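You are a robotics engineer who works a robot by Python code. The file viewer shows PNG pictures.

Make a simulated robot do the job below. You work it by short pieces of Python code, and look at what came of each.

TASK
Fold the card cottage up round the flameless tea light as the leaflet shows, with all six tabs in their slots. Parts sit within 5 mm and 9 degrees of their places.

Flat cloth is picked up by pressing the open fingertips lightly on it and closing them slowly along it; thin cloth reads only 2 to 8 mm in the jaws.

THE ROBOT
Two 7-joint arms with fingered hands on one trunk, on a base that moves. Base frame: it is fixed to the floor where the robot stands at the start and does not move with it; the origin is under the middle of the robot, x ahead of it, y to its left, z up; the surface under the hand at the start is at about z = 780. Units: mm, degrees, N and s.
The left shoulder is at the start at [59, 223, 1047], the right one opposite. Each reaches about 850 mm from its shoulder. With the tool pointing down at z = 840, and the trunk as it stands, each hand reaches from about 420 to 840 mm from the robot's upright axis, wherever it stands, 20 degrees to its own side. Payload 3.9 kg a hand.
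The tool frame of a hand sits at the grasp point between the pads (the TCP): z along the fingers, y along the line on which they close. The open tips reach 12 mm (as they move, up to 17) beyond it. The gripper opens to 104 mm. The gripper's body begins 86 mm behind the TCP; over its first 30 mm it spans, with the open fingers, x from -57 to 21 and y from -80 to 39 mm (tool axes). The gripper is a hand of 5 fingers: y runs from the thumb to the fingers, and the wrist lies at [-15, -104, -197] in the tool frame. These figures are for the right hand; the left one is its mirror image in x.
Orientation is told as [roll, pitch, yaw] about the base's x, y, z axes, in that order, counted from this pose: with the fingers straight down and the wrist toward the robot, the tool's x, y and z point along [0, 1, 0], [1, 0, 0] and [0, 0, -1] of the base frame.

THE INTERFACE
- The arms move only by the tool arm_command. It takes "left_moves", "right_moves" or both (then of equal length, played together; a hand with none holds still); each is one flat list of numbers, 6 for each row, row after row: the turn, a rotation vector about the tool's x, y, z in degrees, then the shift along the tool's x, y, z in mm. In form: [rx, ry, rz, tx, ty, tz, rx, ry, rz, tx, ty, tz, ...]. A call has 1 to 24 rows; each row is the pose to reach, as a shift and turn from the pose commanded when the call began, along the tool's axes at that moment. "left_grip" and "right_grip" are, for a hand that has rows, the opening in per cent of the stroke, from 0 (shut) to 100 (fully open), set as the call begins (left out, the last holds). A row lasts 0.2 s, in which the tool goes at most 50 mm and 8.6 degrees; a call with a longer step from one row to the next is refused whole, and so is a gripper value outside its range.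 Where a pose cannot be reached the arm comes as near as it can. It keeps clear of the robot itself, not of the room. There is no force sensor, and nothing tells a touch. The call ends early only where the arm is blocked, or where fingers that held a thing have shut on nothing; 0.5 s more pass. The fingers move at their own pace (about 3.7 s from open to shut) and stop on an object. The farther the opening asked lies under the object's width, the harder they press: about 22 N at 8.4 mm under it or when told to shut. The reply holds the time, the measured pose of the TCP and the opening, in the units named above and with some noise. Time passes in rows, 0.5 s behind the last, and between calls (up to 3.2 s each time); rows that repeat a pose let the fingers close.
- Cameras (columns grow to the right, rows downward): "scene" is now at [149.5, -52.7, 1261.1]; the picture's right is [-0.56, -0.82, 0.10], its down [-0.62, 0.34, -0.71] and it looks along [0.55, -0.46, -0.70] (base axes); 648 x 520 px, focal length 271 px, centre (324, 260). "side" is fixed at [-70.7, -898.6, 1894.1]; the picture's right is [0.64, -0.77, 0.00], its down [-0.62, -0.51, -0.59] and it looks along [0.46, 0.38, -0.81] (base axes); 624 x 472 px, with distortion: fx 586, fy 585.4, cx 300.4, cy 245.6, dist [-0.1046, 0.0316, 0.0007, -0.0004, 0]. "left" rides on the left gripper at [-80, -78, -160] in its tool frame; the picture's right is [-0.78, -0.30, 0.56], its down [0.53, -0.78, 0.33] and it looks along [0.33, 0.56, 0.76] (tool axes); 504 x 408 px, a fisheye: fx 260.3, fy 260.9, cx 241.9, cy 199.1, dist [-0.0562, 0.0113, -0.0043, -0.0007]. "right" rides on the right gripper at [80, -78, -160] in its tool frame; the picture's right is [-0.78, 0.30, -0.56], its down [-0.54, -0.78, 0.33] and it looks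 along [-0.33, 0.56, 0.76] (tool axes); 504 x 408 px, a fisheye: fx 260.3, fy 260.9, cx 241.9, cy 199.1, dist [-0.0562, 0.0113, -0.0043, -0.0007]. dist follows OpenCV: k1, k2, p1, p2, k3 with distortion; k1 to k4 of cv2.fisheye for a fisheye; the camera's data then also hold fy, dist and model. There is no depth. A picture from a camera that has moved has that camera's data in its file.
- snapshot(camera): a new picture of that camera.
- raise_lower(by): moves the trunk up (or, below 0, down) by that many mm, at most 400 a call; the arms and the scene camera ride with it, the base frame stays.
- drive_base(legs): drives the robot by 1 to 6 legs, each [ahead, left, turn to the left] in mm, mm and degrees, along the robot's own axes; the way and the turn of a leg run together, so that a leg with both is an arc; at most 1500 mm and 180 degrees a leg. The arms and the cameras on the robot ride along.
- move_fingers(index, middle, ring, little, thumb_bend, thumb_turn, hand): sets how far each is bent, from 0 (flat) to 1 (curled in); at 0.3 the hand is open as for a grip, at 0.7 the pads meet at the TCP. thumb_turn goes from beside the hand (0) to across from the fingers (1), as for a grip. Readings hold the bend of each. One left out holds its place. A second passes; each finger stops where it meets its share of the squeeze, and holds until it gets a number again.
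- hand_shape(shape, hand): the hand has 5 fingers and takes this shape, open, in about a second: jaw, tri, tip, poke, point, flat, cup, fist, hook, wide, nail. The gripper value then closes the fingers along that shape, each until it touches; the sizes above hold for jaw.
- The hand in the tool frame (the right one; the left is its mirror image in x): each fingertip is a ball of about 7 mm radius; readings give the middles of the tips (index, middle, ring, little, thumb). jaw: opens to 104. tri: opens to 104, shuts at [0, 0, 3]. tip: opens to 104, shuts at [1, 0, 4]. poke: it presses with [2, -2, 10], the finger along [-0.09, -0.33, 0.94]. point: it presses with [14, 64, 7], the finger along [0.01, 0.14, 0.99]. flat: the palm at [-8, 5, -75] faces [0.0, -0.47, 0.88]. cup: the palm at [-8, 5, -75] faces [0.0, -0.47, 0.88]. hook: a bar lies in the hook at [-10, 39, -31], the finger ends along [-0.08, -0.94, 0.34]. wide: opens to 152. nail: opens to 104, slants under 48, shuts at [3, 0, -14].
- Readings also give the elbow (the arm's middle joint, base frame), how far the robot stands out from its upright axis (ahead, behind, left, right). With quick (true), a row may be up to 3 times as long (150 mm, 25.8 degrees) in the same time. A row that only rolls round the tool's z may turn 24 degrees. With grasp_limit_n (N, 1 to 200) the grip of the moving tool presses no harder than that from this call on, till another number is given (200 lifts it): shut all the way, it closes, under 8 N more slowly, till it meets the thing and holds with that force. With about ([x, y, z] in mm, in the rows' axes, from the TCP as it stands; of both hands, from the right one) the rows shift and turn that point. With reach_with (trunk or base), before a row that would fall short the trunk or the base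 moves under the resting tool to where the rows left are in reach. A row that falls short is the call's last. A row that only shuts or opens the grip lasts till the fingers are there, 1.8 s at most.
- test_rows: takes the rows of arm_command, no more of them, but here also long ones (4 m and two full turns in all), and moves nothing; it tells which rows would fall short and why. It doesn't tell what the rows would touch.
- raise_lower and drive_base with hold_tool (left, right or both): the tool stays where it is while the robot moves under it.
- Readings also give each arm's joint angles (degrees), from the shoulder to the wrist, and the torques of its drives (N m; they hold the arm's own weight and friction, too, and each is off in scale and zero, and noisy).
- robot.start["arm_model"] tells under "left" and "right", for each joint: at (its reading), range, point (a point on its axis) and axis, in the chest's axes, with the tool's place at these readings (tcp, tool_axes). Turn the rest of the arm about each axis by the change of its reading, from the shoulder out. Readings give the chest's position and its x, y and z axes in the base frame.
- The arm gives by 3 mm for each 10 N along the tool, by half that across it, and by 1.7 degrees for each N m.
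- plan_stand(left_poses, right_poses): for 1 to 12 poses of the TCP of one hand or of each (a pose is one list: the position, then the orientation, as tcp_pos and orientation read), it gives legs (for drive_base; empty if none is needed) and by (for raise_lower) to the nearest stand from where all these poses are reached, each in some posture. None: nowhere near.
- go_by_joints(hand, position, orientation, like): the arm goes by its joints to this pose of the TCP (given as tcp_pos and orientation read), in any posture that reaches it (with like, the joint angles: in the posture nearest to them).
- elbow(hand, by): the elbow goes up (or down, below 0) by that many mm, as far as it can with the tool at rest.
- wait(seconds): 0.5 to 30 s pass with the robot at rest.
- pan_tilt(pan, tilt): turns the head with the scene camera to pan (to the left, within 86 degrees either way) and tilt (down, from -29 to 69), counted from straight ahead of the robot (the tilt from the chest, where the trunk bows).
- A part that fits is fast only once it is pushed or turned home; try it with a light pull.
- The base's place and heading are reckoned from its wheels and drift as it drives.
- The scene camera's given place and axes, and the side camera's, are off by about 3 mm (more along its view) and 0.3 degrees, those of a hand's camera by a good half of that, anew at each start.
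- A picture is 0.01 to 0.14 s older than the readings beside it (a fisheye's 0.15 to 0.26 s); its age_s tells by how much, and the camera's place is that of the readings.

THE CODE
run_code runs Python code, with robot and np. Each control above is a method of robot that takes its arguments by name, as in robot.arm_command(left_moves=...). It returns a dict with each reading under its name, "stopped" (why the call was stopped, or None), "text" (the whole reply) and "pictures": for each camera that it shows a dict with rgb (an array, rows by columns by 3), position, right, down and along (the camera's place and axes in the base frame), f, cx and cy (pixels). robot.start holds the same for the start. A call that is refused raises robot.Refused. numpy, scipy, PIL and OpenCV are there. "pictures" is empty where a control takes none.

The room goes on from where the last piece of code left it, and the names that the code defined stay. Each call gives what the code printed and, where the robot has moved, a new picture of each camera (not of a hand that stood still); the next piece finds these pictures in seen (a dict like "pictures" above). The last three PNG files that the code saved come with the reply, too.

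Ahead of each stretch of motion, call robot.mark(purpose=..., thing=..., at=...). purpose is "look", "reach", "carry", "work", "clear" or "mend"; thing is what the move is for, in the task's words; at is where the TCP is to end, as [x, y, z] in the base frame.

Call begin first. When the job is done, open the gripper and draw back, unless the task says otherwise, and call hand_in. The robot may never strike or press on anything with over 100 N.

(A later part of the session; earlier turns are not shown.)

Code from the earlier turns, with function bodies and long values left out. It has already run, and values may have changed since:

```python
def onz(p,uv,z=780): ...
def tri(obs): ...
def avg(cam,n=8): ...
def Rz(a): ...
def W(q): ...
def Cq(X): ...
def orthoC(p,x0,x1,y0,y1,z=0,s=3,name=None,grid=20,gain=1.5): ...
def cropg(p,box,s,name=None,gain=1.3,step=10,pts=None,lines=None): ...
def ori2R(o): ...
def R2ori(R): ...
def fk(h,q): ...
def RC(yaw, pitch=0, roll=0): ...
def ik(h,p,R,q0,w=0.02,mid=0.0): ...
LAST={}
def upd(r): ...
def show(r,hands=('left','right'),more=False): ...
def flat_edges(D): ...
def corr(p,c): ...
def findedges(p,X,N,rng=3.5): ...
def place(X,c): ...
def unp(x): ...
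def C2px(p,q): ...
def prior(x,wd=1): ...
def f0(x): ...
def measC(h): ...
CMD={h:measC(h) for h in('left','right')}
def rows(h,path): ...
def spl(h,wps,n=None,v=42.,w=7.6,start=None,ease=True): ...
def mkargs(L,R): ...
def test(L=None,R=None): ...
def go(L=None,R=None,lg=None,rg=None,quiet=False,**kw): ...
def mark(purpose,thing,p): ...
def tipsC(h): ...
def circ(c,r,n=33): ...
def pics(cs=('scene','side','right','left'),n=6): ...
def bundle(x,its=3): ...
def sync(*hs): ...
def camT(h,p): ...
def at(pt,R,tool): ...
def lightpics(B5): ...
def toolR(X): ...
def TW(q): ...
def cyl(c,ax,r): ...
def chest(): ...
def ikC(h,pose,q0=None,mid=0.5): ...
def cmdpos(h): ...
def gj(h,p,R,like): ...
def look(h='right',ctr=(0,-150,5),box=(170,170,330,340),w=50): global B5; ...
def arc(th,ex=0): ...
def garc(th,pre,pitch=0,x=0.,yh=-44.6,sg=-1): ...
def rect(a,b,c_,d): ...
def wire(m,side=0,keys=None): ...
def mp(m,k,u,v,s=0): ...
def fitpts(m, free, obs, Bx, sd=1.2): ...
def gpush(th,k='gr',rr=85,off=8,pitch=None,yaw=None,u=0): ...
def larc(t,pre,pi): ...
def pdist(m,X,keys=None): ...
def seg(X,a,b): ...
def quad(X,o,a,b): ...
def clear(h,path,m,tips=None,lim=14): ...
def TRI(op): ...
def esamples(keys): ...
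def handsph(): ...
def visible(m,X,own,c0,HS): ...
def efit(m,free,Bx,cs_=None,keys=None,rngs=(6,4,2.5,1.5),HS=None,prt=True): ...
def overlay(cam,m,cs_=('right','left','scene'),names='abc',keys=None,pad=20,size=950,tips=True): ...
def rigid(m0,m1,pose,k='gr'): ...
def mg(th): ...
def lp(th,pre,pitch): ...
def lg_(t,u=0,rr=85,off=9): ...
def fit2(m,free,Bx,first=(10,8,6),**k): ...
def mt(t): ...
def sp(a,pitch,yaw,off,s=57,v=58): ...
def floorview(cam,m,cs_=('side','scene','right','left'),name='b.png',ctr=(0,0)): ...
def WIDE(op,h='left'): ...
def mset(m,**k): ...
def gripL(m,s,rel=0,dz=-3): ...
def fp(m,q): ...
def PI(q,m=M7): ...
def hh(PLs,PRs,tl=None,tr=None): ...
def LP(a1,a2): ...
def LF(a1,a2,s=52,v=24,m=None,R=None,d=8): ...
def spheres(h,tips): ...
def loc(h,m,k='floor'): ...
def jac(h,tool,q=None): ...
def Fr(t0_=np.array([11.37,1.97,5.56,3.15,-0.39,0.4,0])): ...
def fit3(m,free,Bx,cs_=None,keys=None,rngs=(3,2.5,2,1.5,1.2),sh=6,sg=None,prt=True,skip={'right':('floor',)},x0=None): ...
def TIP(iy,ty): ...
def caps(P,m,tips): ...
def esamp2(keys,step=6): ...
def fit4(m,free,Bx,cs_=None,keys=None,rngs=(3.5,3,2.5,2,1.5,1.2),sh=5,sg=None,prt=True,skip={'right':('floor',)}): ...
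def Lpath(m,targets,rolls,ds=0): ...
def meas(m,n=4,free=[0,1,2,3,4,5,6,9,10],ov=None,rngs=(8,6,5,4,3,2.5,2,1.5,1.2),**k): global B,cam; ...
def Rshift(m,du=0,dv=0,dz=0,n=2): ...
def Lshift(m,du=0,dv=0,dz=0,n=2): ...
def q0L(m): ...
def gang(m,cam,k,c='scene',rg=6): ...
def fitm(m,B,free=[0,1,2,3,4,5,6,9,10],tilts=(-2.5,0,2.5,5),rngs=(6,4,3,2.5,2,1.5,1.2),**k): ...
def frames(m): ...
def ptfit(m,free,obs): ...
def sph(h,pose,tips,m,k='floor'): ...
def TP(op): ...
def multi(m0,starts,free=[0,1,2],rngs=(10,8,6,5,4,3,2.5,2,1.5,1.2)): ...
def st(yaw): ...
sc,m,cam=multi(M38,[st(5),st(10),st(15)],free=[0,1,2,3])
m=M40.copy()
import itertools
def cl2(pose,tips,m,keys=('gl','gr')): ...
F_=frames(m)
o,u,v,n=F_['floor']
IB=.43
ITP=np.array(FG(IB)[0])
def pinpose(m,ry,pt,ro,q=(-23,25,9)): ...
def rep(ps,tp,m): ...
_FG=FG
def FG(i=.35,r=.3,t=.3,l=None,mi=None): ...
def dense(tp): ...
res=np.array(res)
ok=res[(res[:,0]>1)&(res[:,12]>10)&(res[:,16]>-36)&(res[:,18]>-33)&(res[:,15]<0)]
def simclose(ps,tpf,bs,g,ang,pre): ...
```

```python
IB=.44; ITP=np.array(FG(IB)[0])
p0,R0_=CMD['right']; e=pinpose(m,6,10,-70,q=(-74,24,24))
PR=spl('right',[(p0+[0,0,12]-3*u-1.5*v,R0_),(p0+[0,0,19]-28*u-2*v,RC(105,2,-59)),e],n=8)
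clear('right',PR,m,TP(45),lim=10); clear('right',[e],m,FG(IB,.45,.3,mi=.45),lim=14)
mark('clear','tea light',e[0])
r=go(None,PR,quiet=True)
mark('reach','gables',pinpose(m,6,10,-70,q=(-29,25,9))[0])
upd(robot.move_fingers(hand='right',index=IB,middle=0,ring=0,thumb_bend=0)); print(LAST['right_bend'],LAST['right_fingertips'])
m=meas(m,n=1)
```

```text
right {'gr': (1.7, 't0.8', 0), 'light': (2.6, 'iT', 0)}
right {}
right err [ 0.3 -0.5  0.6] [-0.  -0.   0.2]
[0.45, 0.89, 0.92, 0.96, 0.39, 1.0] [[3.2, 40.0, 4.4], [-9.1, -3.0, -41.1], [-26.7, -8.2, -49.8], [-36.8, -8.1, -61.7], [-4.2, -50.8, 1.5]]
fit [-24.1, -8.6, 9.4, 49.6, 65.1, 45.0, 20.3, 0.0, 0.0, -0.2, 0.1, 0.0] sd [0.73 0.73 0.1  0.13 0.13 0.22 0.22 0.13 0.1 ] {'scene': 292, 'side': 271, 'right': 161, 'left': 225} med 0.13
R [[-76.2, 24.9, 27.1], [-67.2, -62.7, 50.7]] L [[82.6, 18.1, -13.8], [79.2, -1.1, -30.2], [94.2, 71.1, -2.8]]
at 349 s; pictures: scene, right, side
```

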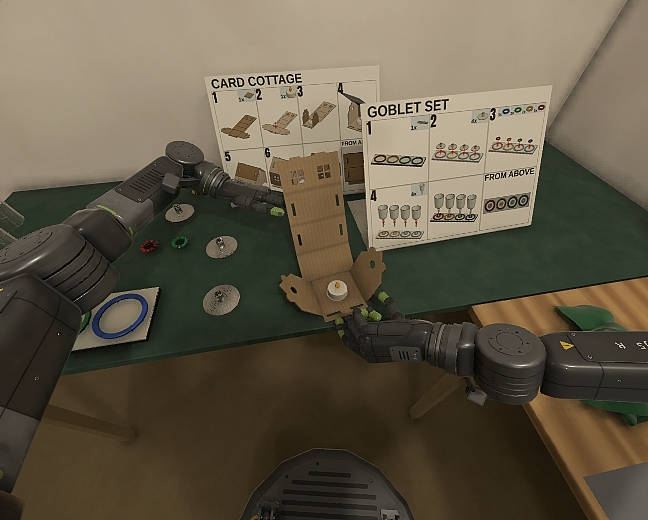

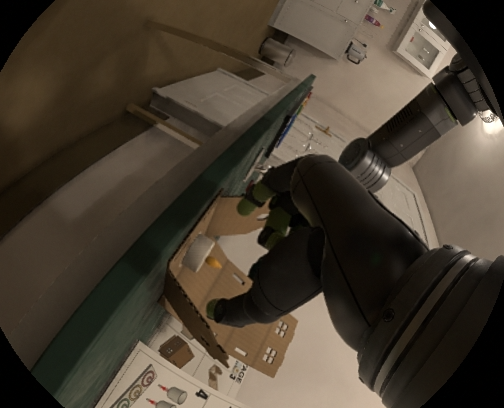

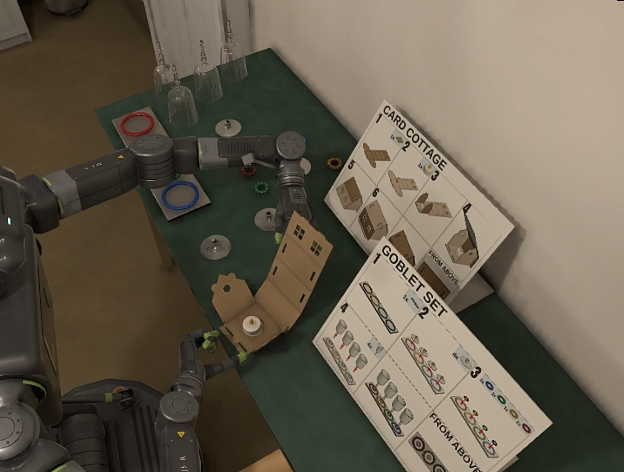

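```python
for i in range(2):
    upd(robot.wait(seconds=1.0)); print(LAST['right_bend'],LAST['right_fingertips'])
```

```text
[0.44, 0.86, 0.89, 0.96, 0.19, 1.0] [[5.8, 40.7, 4.0], [-10.1, 0.1, -36.0], [-26.8, -5.5, -45.1], [-36.3, -8.2, -62.3], [-6.4, -67.0, -2.4]]
[0.44, 0.82, 0.85, 0.96, 0.22, 1.0] [[5.8, 40.7, 4.0], [-10.4, 2.4, -30.0], [-26.7, -2.7, -38.9], [-36.3, -8.2, -62.3], [-5.9, -69.8, -2.9]]
at 351 s; pictures: scene, right, side
```

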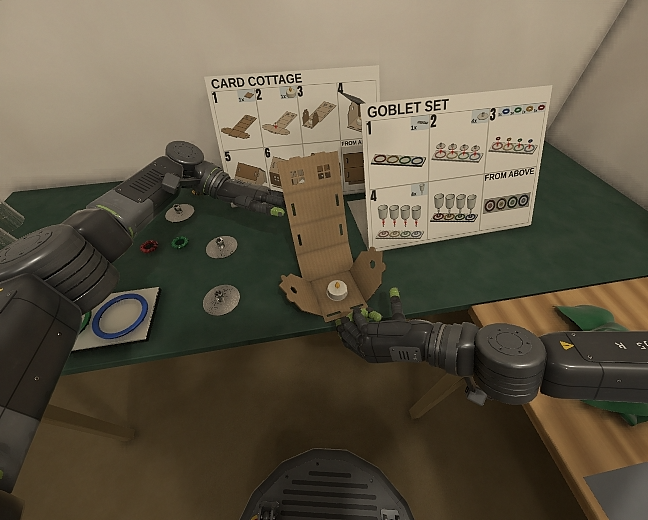

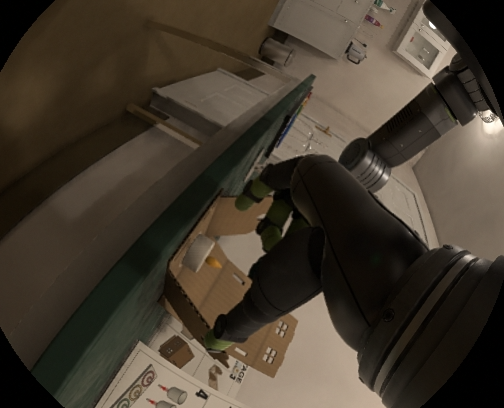

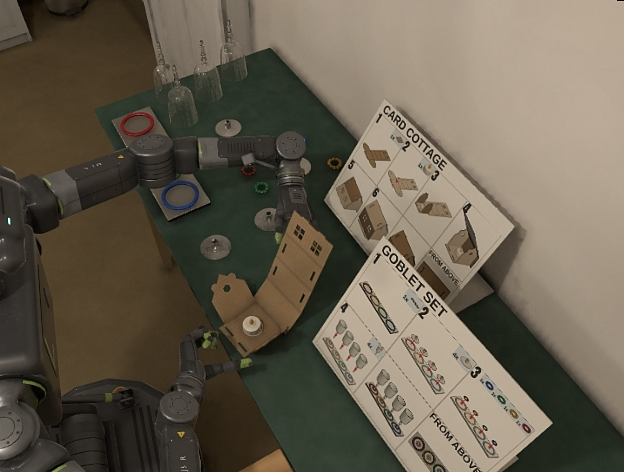

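```python
r=go(None,Rshift(m,0,0,-5,n=1),quiet=True,grasp_limit_n=200); print(LAST['right_bend'])
r=upd(robot.move_fingers(hand='right',middle=0,ring=0)); print(LAST['right_bend'],LAST['right_fingertips']); print(r['text'][:300])
```

```text
right err [0.6 0.4 0.9] [0.1 0.1 0.1]
[0.44, 0.73, 0.77, 0.96, 0.03, 1.0]
[0.44, 0.38, 0.49, 0.96, 0.05, 1.0] [[5.8, 40.7, 4.0], [-10.7, 51.1, -3.1], [-27.8, 37.7, -9.7], [-36.3, -8.2, -62.3], [-7.2, -75.5, -5.5]]
time: 353.4
left_tcp_pos: [500.0, -373.8, 831.8]
left_orientation: [-25.0, -21.8, -114.8]
left_opening: 39.3
left_shape: fingers
left_bend: [0.0, 0.0, 0.0, 0.0, 0.7, 0.0]
left_fingertips: [[-11.8, 96.3, -24.0], [10.6, 106.7, -17.9], [33.4, 96.9, -24.6], [55.6, 75.8, -35.3], [-41.8, 55.3, -46.1]]
lef
at 353 s; pictures: scene, right, side
```

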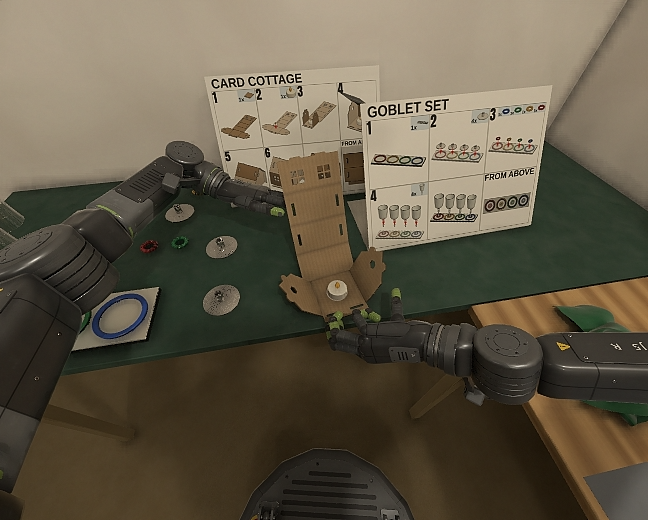

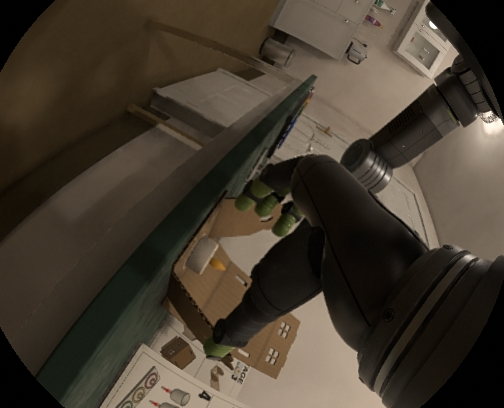

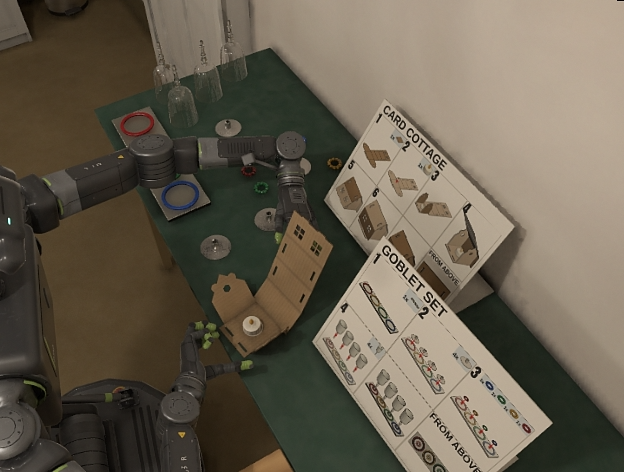

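```python
upd(robot.wait(seconds=1.2)); print(LAST['right_bend'],LAST['right_fingertips'])
m=meas(m,n=2); ITP=np.array([5.8,40.3,4.5])
e=pinpose(m,6,10,-70,q=(-29,25,12))
for q in[(-50,25,14),(-40,25,12),(-29,25,12),(-29,25,9)]: clear('right',[pinpose(m,6,10,-70,q=q)],m,lim=12)
```

```text
[0.44, 0.17, 0.23, 0.96, 0.05, 1.0] [[5.8, 40.7, 4.0], [-10.9, 82.2, -6.3], [-29.9, 71.2, -11.3], [-36.3, -8.2, -62.3], [-7.2, -75.5, -5.5]]
fit [-24.1, -8.4, 9.4, 49.6, 65.0, 44.9, 20.3, 0.0, 0.0, -0.2, 0.1, 0.0] sd [0.74 0.73 0.1  0.13 0.15 0.22 0.22 0.13 0.1 ] {'scene': 305, 'side': 275, 'right': 118, 'left': 228} med 0.13
R [[-77.2, 25.5, 20.1], [-69.9, -86.1, 55.5]] L [[82.6, 17.8, -13.7], [79.2, -1.3, -30.2], [94.2, 70.9, -2.8]]
right {'floor': (6.1, 'iT', 0), 'gl': (8.2, 'mT', 0), 'gr': (7.1, 't1.0', 0), 'table': (8.2, 'iT', 0)}
right {'floor': (4.1, 'iT', 0), 'gl': (-1.3, 'mT', 0), 'gr': (3.3, 't0.8', 0), 'table': (6.1, 'iT', 0)}
right {'floor': (4.1, 'iT', 0), 'gl': (-5.2, 'mT', 0), 'gr': (0.8, 't0.8', 0), 'table': (6.1, 'iT', 0)}
right {'floor': (1.1, 'iT', 0), 'gl': (-3.2, 'mT', 0), 'gr': (2.1, 't0.8', 0), 'table': (3.1, 'iT', 0)}
at 355 s; pictures: scene, side
```

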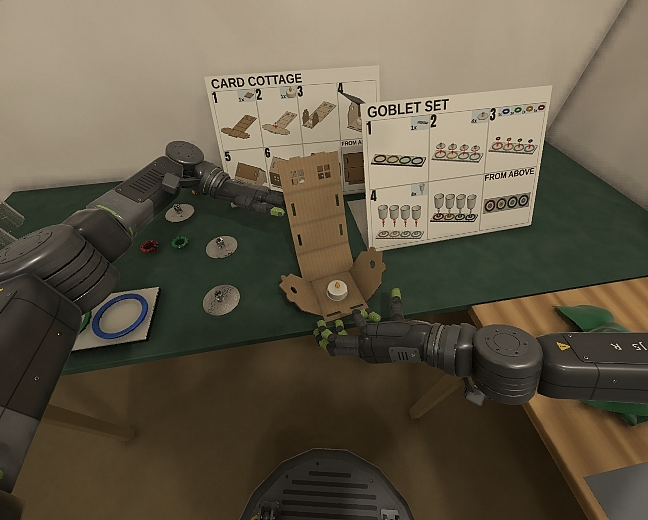

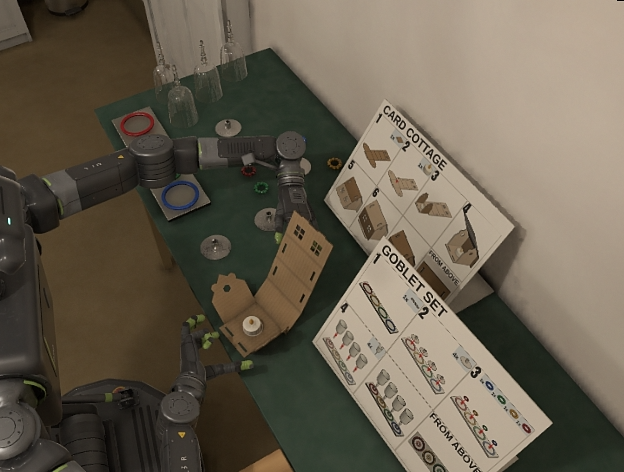

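```python
mark('reach','gables',pinpose(m,6,10,-70,q=(-29,25,9))[0])
r=go(None,spl('right',[pinpose(m,6,10,-70,q=(-46,24,14))],n=7),quiet=True); print(LAST['right_bend'],LAST['right_fingertips'])
m=meas(m,n=2,sg={'right':(.05,.03)}); print(loc('right',m)); T0=np.array(LAST['right_joint torques'])
for q in[(-38,25,12),(-29,25,12),(-29,25,9)]: clear('right',[pinpose(m,6,10,-70,q=q)],m,lim=12)
cropg(cam['right'],(140,170,300,390),4.5,'a.png',gain=2,step=20,pts=W(tipsC('right')))
cropg(cam['scene'],(295,255,415,355),7,'b.png',gain=1.6,step=20,pts=W(tipsC('right')))
```

```text
right err [-0.4 -0.2  0.4] [0.1 0.1 0. ]
[0.44, 0.0, 0.03, 0.96, 0.05, 1.0] [[5.8, 40.7, 4.0], [-10.3, 106.3, -18.9], [-31.8, 95.5, -21.6], [-36.3, -8.2, -62.3], [-7.2, -75.5, -5.5]]
fit [-25.1, -7.4, 9.4, 50.2, 65.2, 44.7, 20.7, 0.0, 0.0, -0.4, 0.2, 0.0] sd [0.41 0.26 0.07 0.17 0.13 0.22 0.22 0.1  0.07] {'scene': 261, 'side': 257, 'right': 101, 'left': 210} med 0.15
R [[-46.2, 23.1, 14.4], [-39.1, -88.4, 50.1]] L [[83.5, 16.9, -14.0], [80.1, -2.2, -30.4], [94.9, 70.0, -3.1]]
[[-46.2  23.1  14.4]
 [-69.4  89.7  25.4]
 [-64.   83.3  48.1]
 [-90.2 -18.9  84.1]
 [-39.1 -88.4  50.1]]
right {'floor': (4.1, 'iT', 0), 'gl': (5.6, 'rT', 0), 'gr': (2.3, 't0.8', 0), 'table': (6.2, 'iT', 0)}
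right {'floor': (4.1, 'iT', 0), 'gl': (-2.8, 'rT', 0), 'gr': (0.7, 't0.8', 0), 'table': (6.2, 'iT', 0)}
right {'floor': (1.1, 'iT', 0), 'gl': (-2.2, 'rT', 0), 'gr': (2.0, 't0.8', 0), 'table': (3.2, 'iT', 0)}
at 357 s; pictures: scene, right, side, a.png, b.png
```

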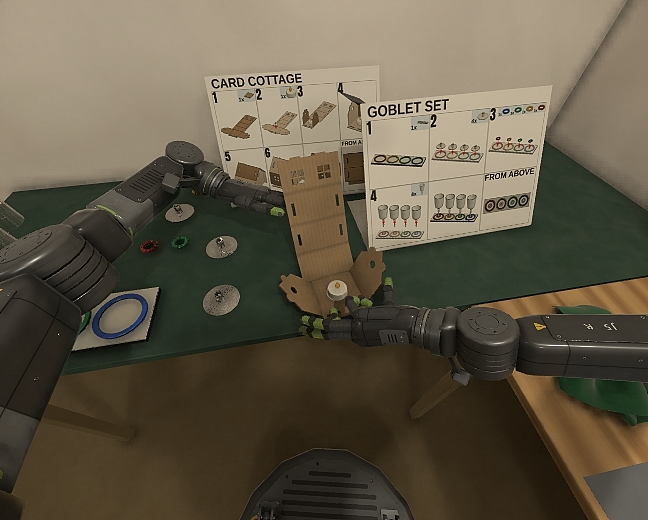

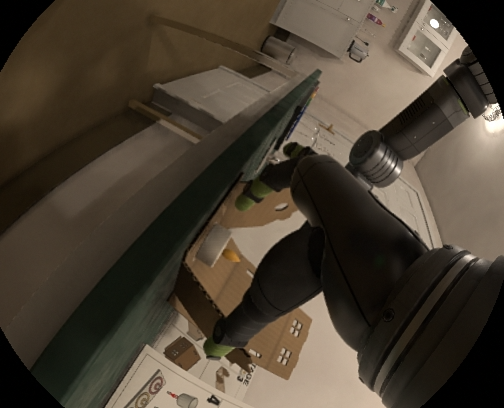

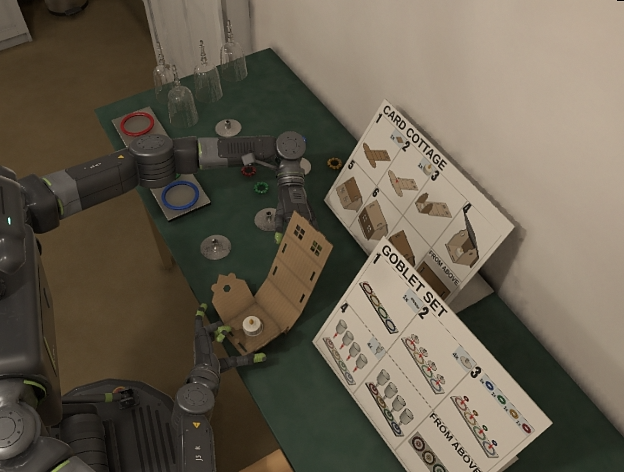

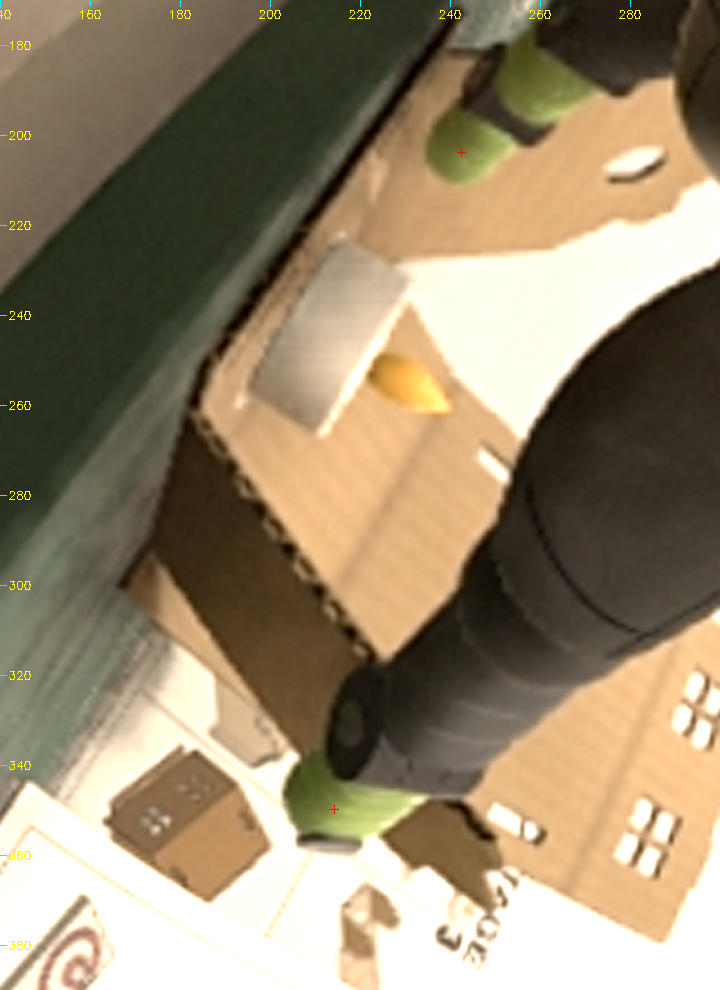

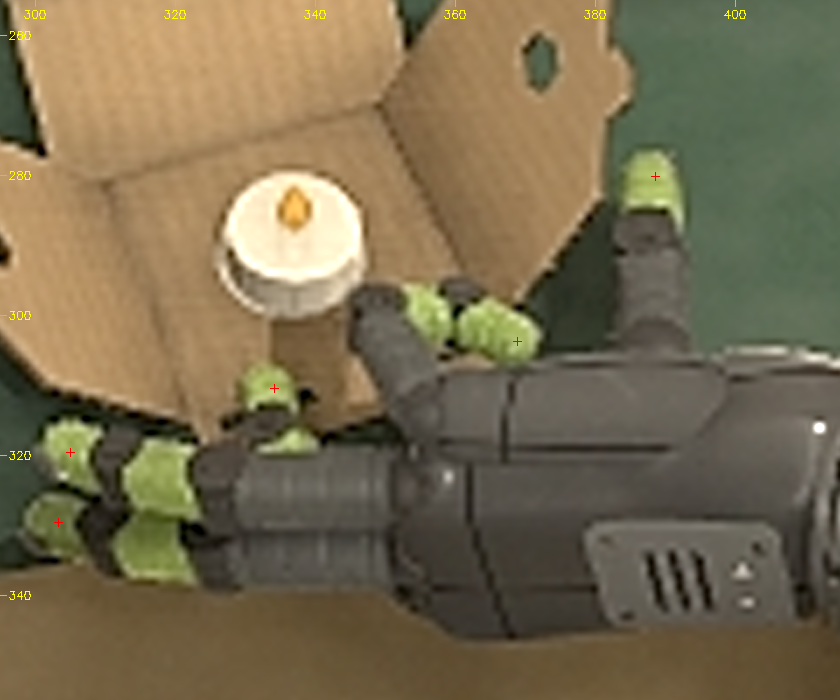

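```python
M41=mset(m,tilt=0,roll=0); m=M41.copy()
PR=[pinpose(m,6.5,10,-70,q=q) for q in[(-41,23.5,12.5),(-34,23.5,11),(-32,24,8),(-32,24,4),(-32,24,1.5)]]
mark('work','card floor',PR[-1][0])
r=go(None,PR,quiet=True); print(Fr(T0),LAST['right_bend'],LAST['right_fingertips'])
m=meas(m,n=1,sg={'right':(.05,.03)}); print(loc('right',m))
ps=measC('right')
simclose(ps,lambda b:FG(IB,0,0,mi=b),np.arange(0,.6,.04),'gl',50,'m')
simclose(ps,lambda b:FG(IB,b,0,mi=0),np.arange(0,.6,.03),'gl',70,'r')
simclose(ps,lambda b:FG(IB,0,b,mi=0),np.arange(0,.6,.05),'gr',65,'t')
```

```text
right err [-0.3  0.3  5.3] [ 0.8 -0.1  0.4]
[-0.8 -0.8  9.4] [0.45, 0.0, 0.0, 0.96, 0.05, 1.0] [[5.7, 39.9, 3.9], [-10.3, 106.3, -18.9], [-32.9, 97.2, -24.0], [-36.3, -8.2, -62.3], [-7.2, -75.5, -5.5]]
fit [-23.7, -6.7, 9.7, 49.6, 65.1, 44.8, 20.2, 0.0, 0.0, -0.2, 0.1, 0.0] sd [0.48 0.28 0.07 0.14 0.13 0.22 0.22 0.11 0.07] {'scene': 262, 'side': 253, 'right': 92, 'left': 190} med 0.13
R [[-34.4, 23.8, 7.7], [-26.4, -87.3, 41.6]] L [[83.6, 15.8, -12.4], [80.2, -3.4, -28.8], [95.3, 68.9, -1.7]]
[[-34.4  23.8   7.7]
 [-58.3  90.8  19.2]
 [-55.   85.9  43.4]
 [-78.3 -18.8  76.4]
 [-26.4 -87.3  41.6]]
   0.16:60 mT0.50[-49, 28, -6] o8rT0.50 | 0.20:72 mT0.50[-47, 25, -8] o9iD | 0.24:84 mT0.50[-45, 23, -9] o7iD | 0.28:100 mT[-33, 19, -7] o5iD
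   0.15:75 rT0.50[-48, 46, -7] o8iD | 0.18:80 rT0.50[-46, 44, -8] o8iD | 0.21:84 rT0.25[-48, 44, -8] o7iD | 0.24:88 rT0.25[-47, 42, -8] o7iD | 0.27:91 rT0.25[-45, 41, -9] o6iD
   0.20:66 t0.8[-44, 43, -11] o45lD | 0.25:70 t0.8[-43, 40, -11] o42lD | 0.30:73 t0.80.75[-46, 39, -10] o39lD | 0.35:80 t1.0[-24, 29, -10] o33lD | 0.40:91 t1.0[-24, 26, -10] o23lD
at 358 s; pictures: scene, right, side
```

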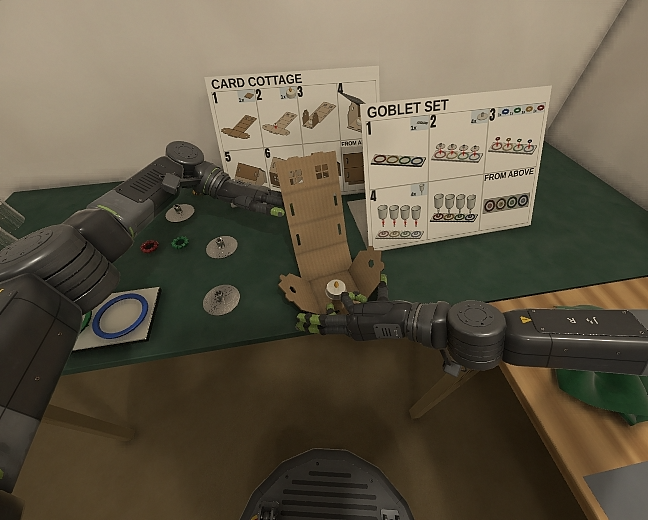

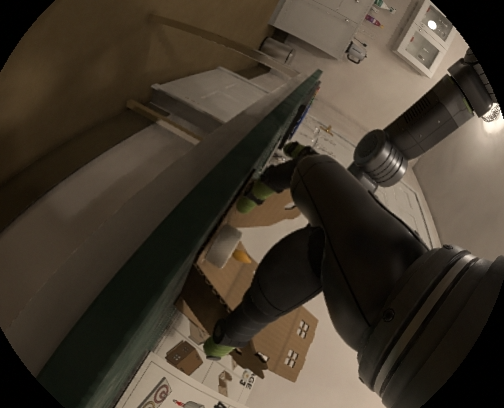

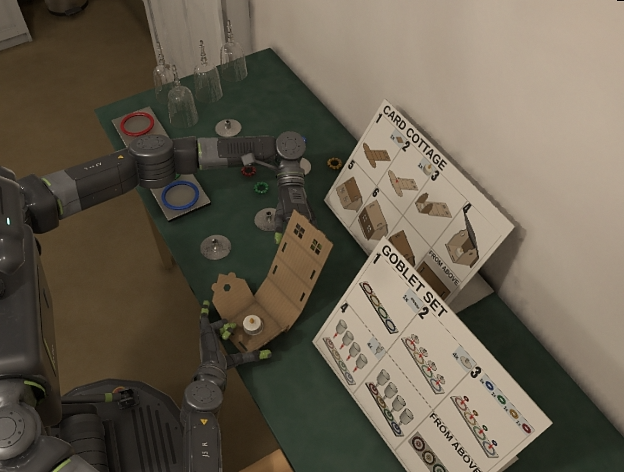

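```python
mark('work','left gable',CMD['right'][0])
def mf(**k):
    upd(robot.move_fingers(hand='right',**k)); print(LAST['right_bend'],LAST['right_fingertips'],Fr(T0))
mf(middle=.22)
B=pics(n=1); sc,m,cam=multi(m,[dict(gl=g) for g in(62,70,78)],free=[0,1,2,3],rngs=(6,4,3,2,1.5,1.2)); print(loc('right',m))
```

```text
[0.44, 0.19, 0.0, 0.96, 0.05, 1.0] [[5.9, 40.4, 4.8], [-12.2, 78.4, 1.4], [-32.9, 97.2, -24.0], [-36.3, -8.2, -62.3], [-6.8, -76.3, -5.6]] [ 0.7 -0.5 11.2]
fit [-23.0, -7.0, 9.9, 60.7, 65.1, 44.8, 20.2, 0.0, 0.0, -0.2, 0.1, 0.0] sd [0.71 0.71 0.1  0.2 ] {'scene': 216, 'side': 199, 'right': 90, 'left': 160} med 0.13
fit [-22.8, -7.5, 9.8, 74.2, 65.1, 44.8, 20.2, 0.0, 0.0, -0.2, 0.1, 0.0] sd [0.68 0.68 0.1  0.15] {'scene': 214, 'side': 249, 'right': 97, 'left': 196} med 0.15
fit [-22.8, -7.4, 9.8, 74.3, 65.1, 44.8, 20.2, 0.0, 0.0, -0.2, 0.1, 0.0] sd [0.68 0.68 0.1  0.15] {'scene': 214, 'side': 249, 'right': 97, 'left': 194} med 0.15
[[-32.9  25.6   8.7]
 [-34.5  66.1  20.6]
 [-54.   87.1  45.1]
 [-77.9 -17.6  77.6]
 [-26.3 -87.1  42.5]]
at 360 s; pictures: scene, side
```

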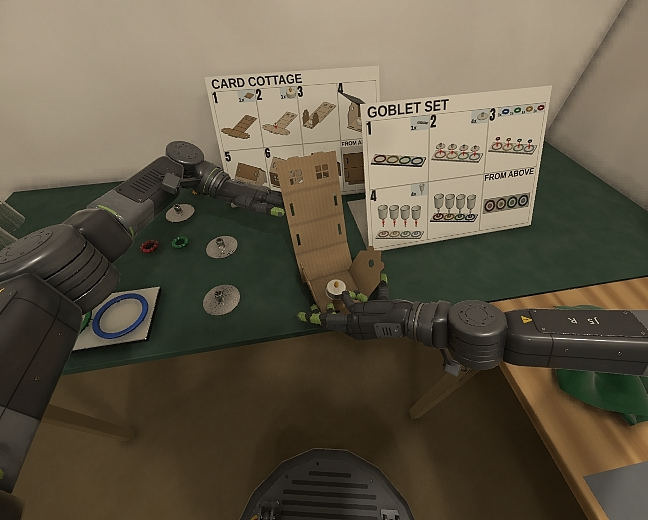

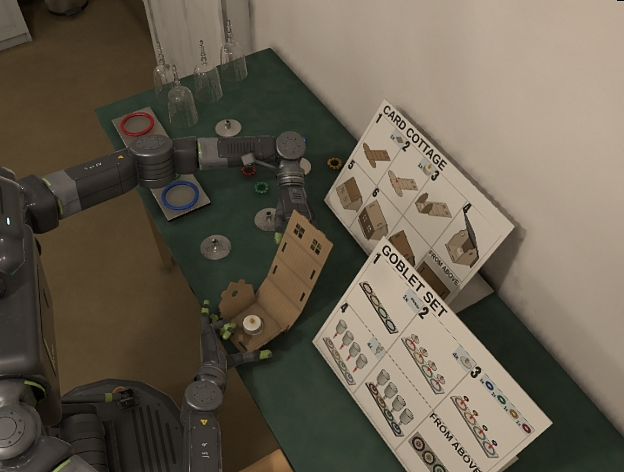

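```python
mf(ring=.2)
mark('work','right gable',CMD['right'][0])
mf(thumb_bend=.3)
upd(robot.wait(seconds=0.6)); print(LAST['right_bend'],LAST['right_fingertips'])
B=pics(n=1); sc,m,cam=multi(m,[dict(gl=g,gr=h) for g,h in((79,70),(84,76),(88,82))],free=[0,1,2,3,4],rngs=(6,4,3,2,1.5,1.2)); print(loc('right',m))
cropg(cam['left'],(250,90,390,220),6.5,'a.png',gain=1.7,step=20,pts=W(tipsC('right')))
cropg(cam['right'],(140,130,340,390),3.6,'b.png',gain=1.7,step=20,pts=W(tipsC('right')))
```

```text
[0.44, 0.22, 0.24, 0.96, 0.08, 1.0] [[5.9, 40.4, 4.8], [-11.5, 71.5, 0.5], [-27.7, 68.8, -3.0], [-36.3, -8.2, -62.3], [-6.6, -73.9, -5.9]] [ 0.4 -1.6 10.9]
[0.44, 0.22, 0.2, 0.96, 0.34, 0.99] [[5.9, 40.4, 4.8], [-11.5, 71.5, 0.5], [-28.8, 74.0, -4.5], [-36.3, -8.2, -62.3], [-2.2, -58.7, 0.9]] [ 0.9 -1.2 10.8]
[0.44, 0.22, 0.2, 0.96, 0.34, 1.0] [[5.9, 40.4, 4.8], [-11.5, 71.5, 0.5], [-28.8, 74.0, -4.5], [-36.3, -8.2, -62.3], [-4.9, -57.8, 1.9]]
fit [-22.0, -5.9, 9.9, 78.9, 73.4, 44.8, 20.2, 0.0, 0.0, -0.2, 0.1, 0.0] sd [0.69 0.7  0.1  0.18 0.12] {'scene': 209, 'side': 265, 'right': 116, 'left': 191} med 0.18
fit [-22.0, -5.9, 9.9, 78.9, 73.4, 44.8, 20.2, 0.0, 0.0, -0.2, 0.1, 0.0] sd [0.69 0.7  0.1  0.18 0.12] {'scene': 209, 'side': 265, 'right': 116, 'left': 191} med 0.18
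fit [-22.1, -6.0, 9.9, 79.0, 73.6, 44.8, 20.2, 0.0, 0.0, -0.2, 0.1, 0.0] sd [0.69 0.7  0.1  0.18 0.12] {'scene': 209, 'side': 258, 'right': 113, 'left': 192} med 0.17
[[-33.9  24.3   8.4]
 [-35.8  57.8  21. ]
 [-35.4  63.3  38.3]
 [-78.9 -18.8  77.4]
 [-22.9 -70.2  35.2]]
at 364 s; pictures: scene, right, side, a.png, b.png
```

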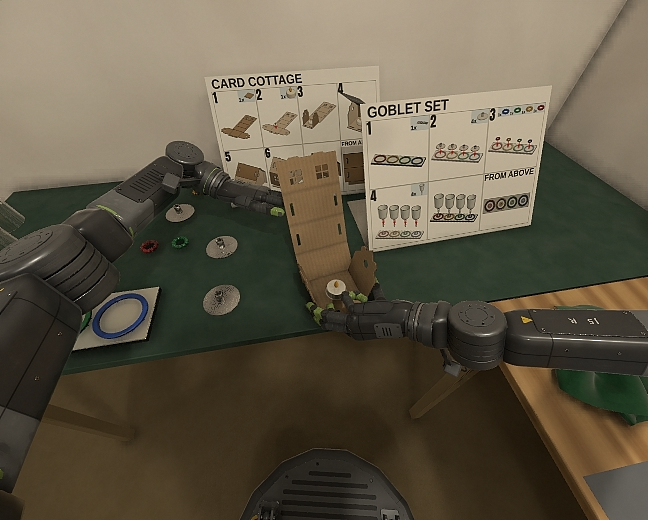

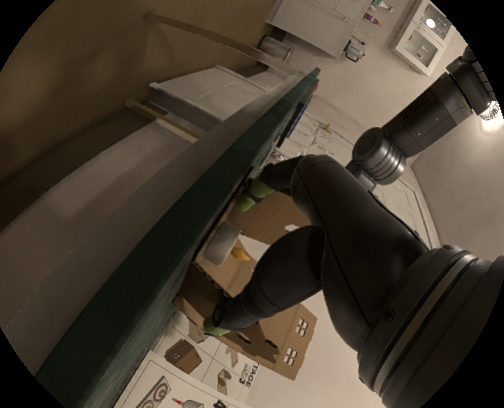

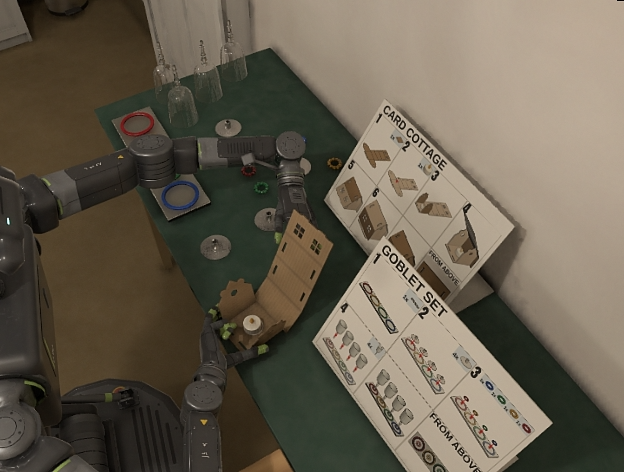

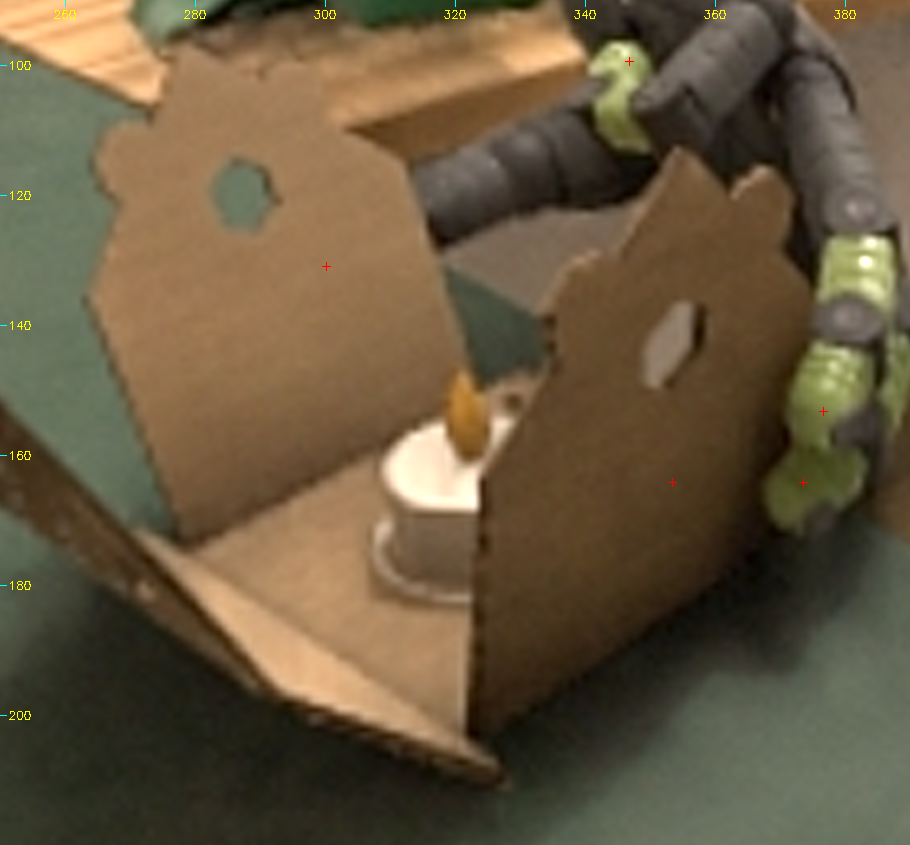

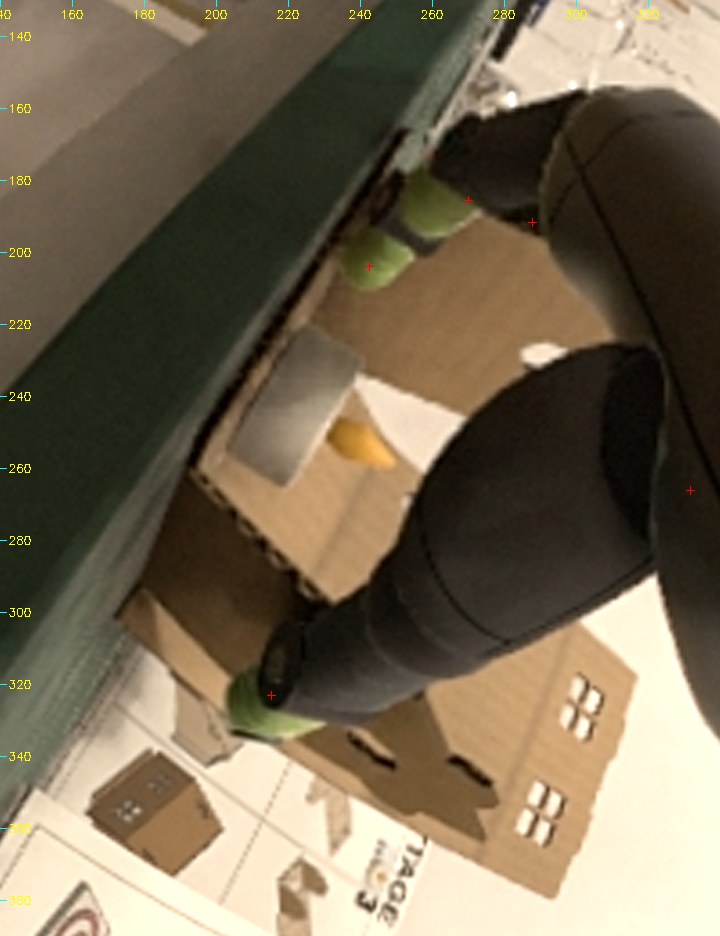

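```python
M42=mset(m,x=-22.8,y=-6.8,tilt=0,roll=0)
tg=[(45,20.3,79,21,11,-25),(47,20.5,76,24,8,-25),(54,21,75,24,7.5,-25),(62,22,74,24,7.5,-24),(70,23,73,24,7.5,-22),(77,24,72,24,7.5,-20),(82,25,71.5,24,7.5,-18),(84.5,25.5,71,24,7.5,-17)]
PL=[LF(a,b,s=s_,v=v_,d=d_,m=M42,R=RC(-93,-22,ro)) for a,b,s_,v_,d_,ro in tg]
PR=spl('right',[pinpose(M41,4,15,-63,q=(-31.3,24.5,2))],n=5)
ms=[mset(M42,a1=t[0],a2=t[1]) for t in tg]
a_,ra_,na_=spheres('left',LAST['left_fingertips'])
for p,mm in zip(PL+[LF(90,45,s=73,v=24,d=7.5,m=M42,R=RC(-93,-22,-10))],ms+[mset(M42,a1=90,a2=45,gl=90,gr=90)]):
    D=pdist(mm,p[0]+a_@p[1].T); d=np.min([x-ra_ for x in D.values()],axis=0); j=np.argsort(d)[:4]; print([(na_[i],round(d[i],1)) for i in j])
hh(PL,PR+[PR[-1]]*3); print([round(ikC('left',p)[1],1) for p in PL],ikC('right',PR[-1])[0].round(0))
```

```text
[('iT', np.float64(2.2)), ('iD', np.float64(6.1)), ('t1.0', np.float64(7.3)), ('im', np.float64(10.7))]
[('iT', np.float64(-0.9)), ('iD', np.float64(3.2)), ('im', np.float64(7.9)), ('t1.0', np.float64(10.7))]
[('iT', np.float64(-1.5)), ('iD', np.float64(3.0)), ('im', np.float64(8.2)), ('t1.0', np.float64(10.5))]
[('iT', np.float64(-1.7)), ('iD', np.float64(3.2)), ('im', np.float64(8.6)), ('t1.0', np.float64(10.3))]
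[('iT', np.float64(-1.8)), ('iD', np.float64(3.1)), ('im', np.float64(8.6)), ('t1.0', np.float64(10.2))]
[('iT', np.float64(-1.9)), ('iD', np.float64(2.9)), ('im', np.float64(8.3)), ('t1.0', np.float64(10.1))]
[('iT', np.float64(-2.0)), ('iD', np.float64(2.6)), ('im', np.float64(7.8)), ('t1.0', np.float64(10.1))]
[('iT', np.float64(-2.0)), ('iD', np.float64(2.5)), ('im', np.float64(7.6)), ('t1.0', np.float64(10.0))]
[('iT', np.float64(-2.1)), ('iD', np.float64(1.2)), ('im', np.float64(5.3)), ('mT', np.float64(6.5))]
hands (85.1, 'iT', 'lP', 7)
[np.float64(0.0), np.float64(0.0), np.float64(0.0), np.float64(0.0), np.float64(0.0), np.float64(0.0), np.float64(0.0), np.float64(0.0)] [  99.   46. -115.  130.   11.  -27.  -14.]
at 364 s; pictures: none, as the robot has not moved
```

```python
mark('work','back wall',PL[-1][0])
r=go(PL,PR,quiet=True); print(LAST['right_bend'],LAST['right_fingertips'],Fr(T0))
B=pics(n=1); sc,m,cam=multi(mset(M42,gl=79,gr=78),[dict(a1=84,a2=25),dict(a1=80,a2=29),dict(a1=76,a2=35),dict(a1=80,a2=24)],free=[0,1,2,3,4,5,6],rngs=(8,6,4,3,2,1.5,1.2)); print(loc('right',m),loc('left',m,'r1')[0])
```

```text
left err [-0.3 -0.5 -0.7] [-0.2  0.   0.2]
right err [0.6 2.2 5.6] [ 0.8 -0.5  0.1]
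[0.45, 0.22, 0.2, 0.96, 0.38, 0.99] [[6.2, 41.1, 2.4], [-11.5, 71.5, 0.5], [-28.5, 73.6, -6.5], [-36.3, -8.2, -62.3], [-0.4, -64.3, 0.6]] [-3.2 -3.7 12.3]
fit [-22.7, -6.9, 9.8, 74.7, 76.5, 85.3, 24.5, 0.0, 0.0, 0.0, 0.0, 0.0] sd [0.78 0.7  0.11 0.16 0.09 0.21 0.27] {'scene': 195, 'side': 90, 'right': 73, 'left': 151} med 0.19
fit [-22.7, -6.9, 9.8, 74.7, 76.5, 85.3, 24.4, 0.0, 0.0, 0.0, 0.0, 0.0] sd [0.78 0.7  0.11 0.16 0.09 0.21 0.27] {'scene': 194, 'side': 90, 'right': 73, 'left': 152} med 0.2
fit [-22.7, -7.0, 9.8, 74.7, 76.5, 85.3, 24.4, 0.0, 0.0, 0.0, 0.0, 0.0] sd [0.78 0.7  0.11 0.15 0.09 0.2  0.27] {'scene': 197, 'side': 90, 'right': 73, 'left': 152} med 0.2
fit [-21.8, -7.2, 9.5, 74.1, 76.0, 88.4, 15.4, 0.0, 0.0, 0.0, 0.0, 0.0] sd [0.81 0.76 0.12 0.16 0.09 0.24 0.34] {'scene': 130, 'side': 130, 'right': 70, 'left': 66} med 0.26
[[-34.7  27.8   8.4]
 [-30.6  61.7  17.1]
 [-29.8  68.3  34.4]
 [-71.8  -5.9  85.3]
 [-27.1 -72.4  41. ]] [69.1 24.3 -6.8]
at 366 s; pictures: scene, right, left, side
```

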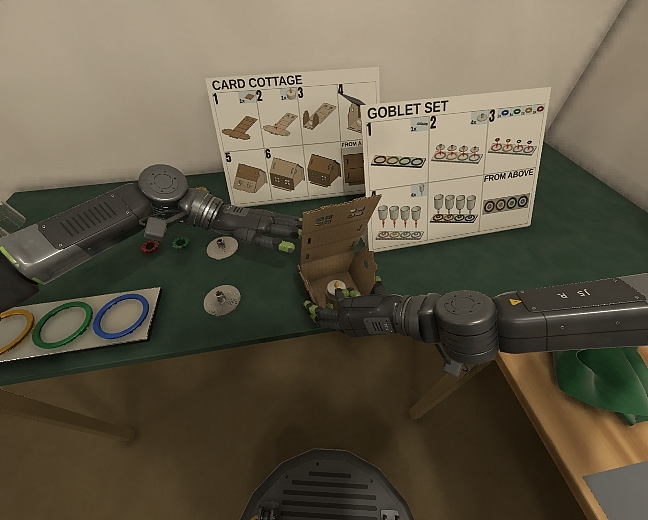

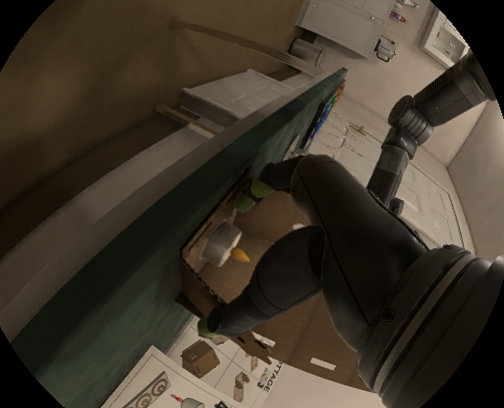

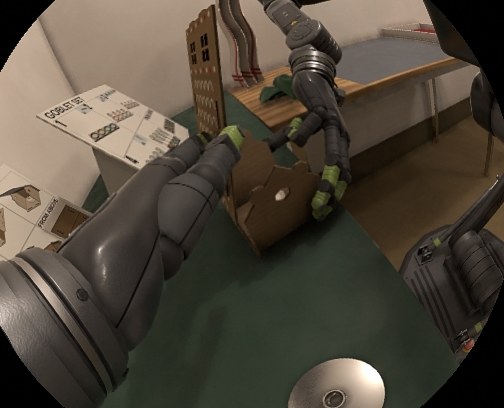

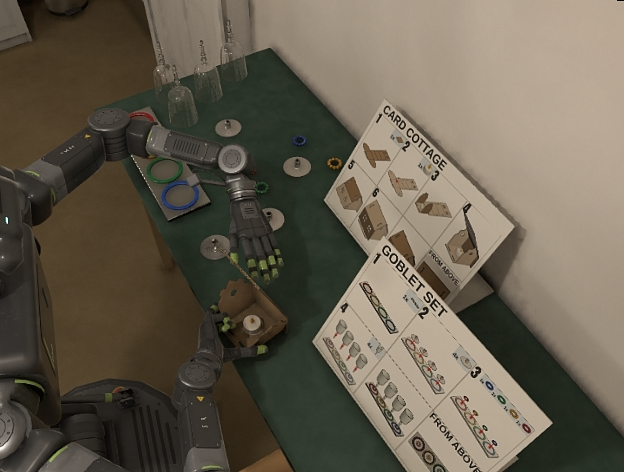

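```python
ps=measC('right'); M43=m.copy()
simclose(ps,lambda b:FG(IB,b,0,mi=.22),np.arange(.2,.6,.02),'gl',70,'r')
simclose(ps,lambda b:FG(IB,0,b,mi=0),np.arange(.2,.6,.02),'gr',65,'t')
mark('work','gables',CMD['right'][0])
mf(ring=.29); mf(thumb_bend=.355)
upd(robot.wait(seconds=0.5)); print(LAST['right_bend'],LAST['right_fingertips'])
B=pics(n=1); sc,m,cam=multi(m,[dict(gl=g,gr=h) for g,h in((83,82),(87,86))],free=[0,1,2,3,4,5,6],rngs=(6,4,3,2,1.5,1.2)); print(loc('right',m))
overlay(cam,m,cs_=('right','scene'),names='ab',size=850,keys=['gl','gr','back','r1'],pad=10)
```

```text
0.20:80 rD0.75[-50, 48, -7] o4iD | 0.22:82 rD0.75[-50, 48, -8] o4iD | 0.24:82 rD0.75[-49, 47, -8] o4iD | 0.26:84 rD0.75[-49, 47, -8] o3iD | 0.28:84 rD0.75[-48, 46, -9] o3iD | 0.30:88 rT[-23, 35, -8] o3iD | 0.32:92 rT[-23, 35, -8] o2iD
   0.20:78 t0.8[-46, 49, -11] o45lD | 0.22:80 t0.8[-45, 48, -11] o43lD | 0.24:81 t0.8[-45, 47, -11] o42lD | 0.26:82 t0.8[-44, 46, -11] o41lD | 0.28:84 t0.8[-44, 46, -11] o40lD | 0.30:84 t0.8[-44, 45, -11] o39lD | 0.32:86 t0.8[-43, 44, -11] o37lD | 0.34:88 t1.0[-26, 36, -10] o36lD | 0.36:91 t1.0[-26, 35, -10] o33lD
[0.45, 0.22, 0.28, 0.96, 0.38, 0.99] [[6.3, 40.5, 3.2], [-11.5, 71.5, 0.5], [-27.7, 62.1, -0.4], [-36.3, -8.2, -62.3], [-0.4, -64.3, 0.6]] [-2.4 -2.4 12.1]
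[0.46, 0.22, 0.31, 0.96, 0.33, 0.99] [[4.6, 37.6, 4.0], [-11.5, 71.5, 0.5], [-26.8, 59.3, 0.9], [-36.3, -8.2, -62.3], [-1.5, -55.5, 2.8]] [-6.3 -3.4 10.5]
[0.45, 0.22, 0.31, 0.96, 0.36, 0.99] [[5.7, 39.8, 3.1], [-11.5, 71.5, 0.5], [-26.8, 59.3, 0.9], [-36.3, -8.2, -62.3], [-1.9, -53.9, 3.4]]
fit [-22.9, -6.3, 9.8, 89.9, 85.4, 85.0, 24.7, 0.0, 0.0, 0.0, 0.0, 0.0] sd [0.78 0.7  0.11 0.14 0.14 0.23 0.3 ] {'scene': 212, 'side': 86, 'right': 48, 'left': 132} med 0.19
fit [-22.9, -6.3, 9.8, 89.8, 86.6, 84.8, 24.8, 0.0, 0.0, 0.0, 0.0, 0.0] sd [0.78 0.7  0.11 0.14 0.1  0.23 0.3 ] {'scene': 222, 'side': 81, 'right': 58, 'left': 131} med 0.2
[[-32.7  24.6   8.5]
 [-29.5  59.7  16.5]
 [-21.9  51.8  32.7]
 [-70.8  -7.4  85.2]
 [-23.6 -64.   38.8]]
at 371 s; pictures: scene, right, side, a.png, b.png
```

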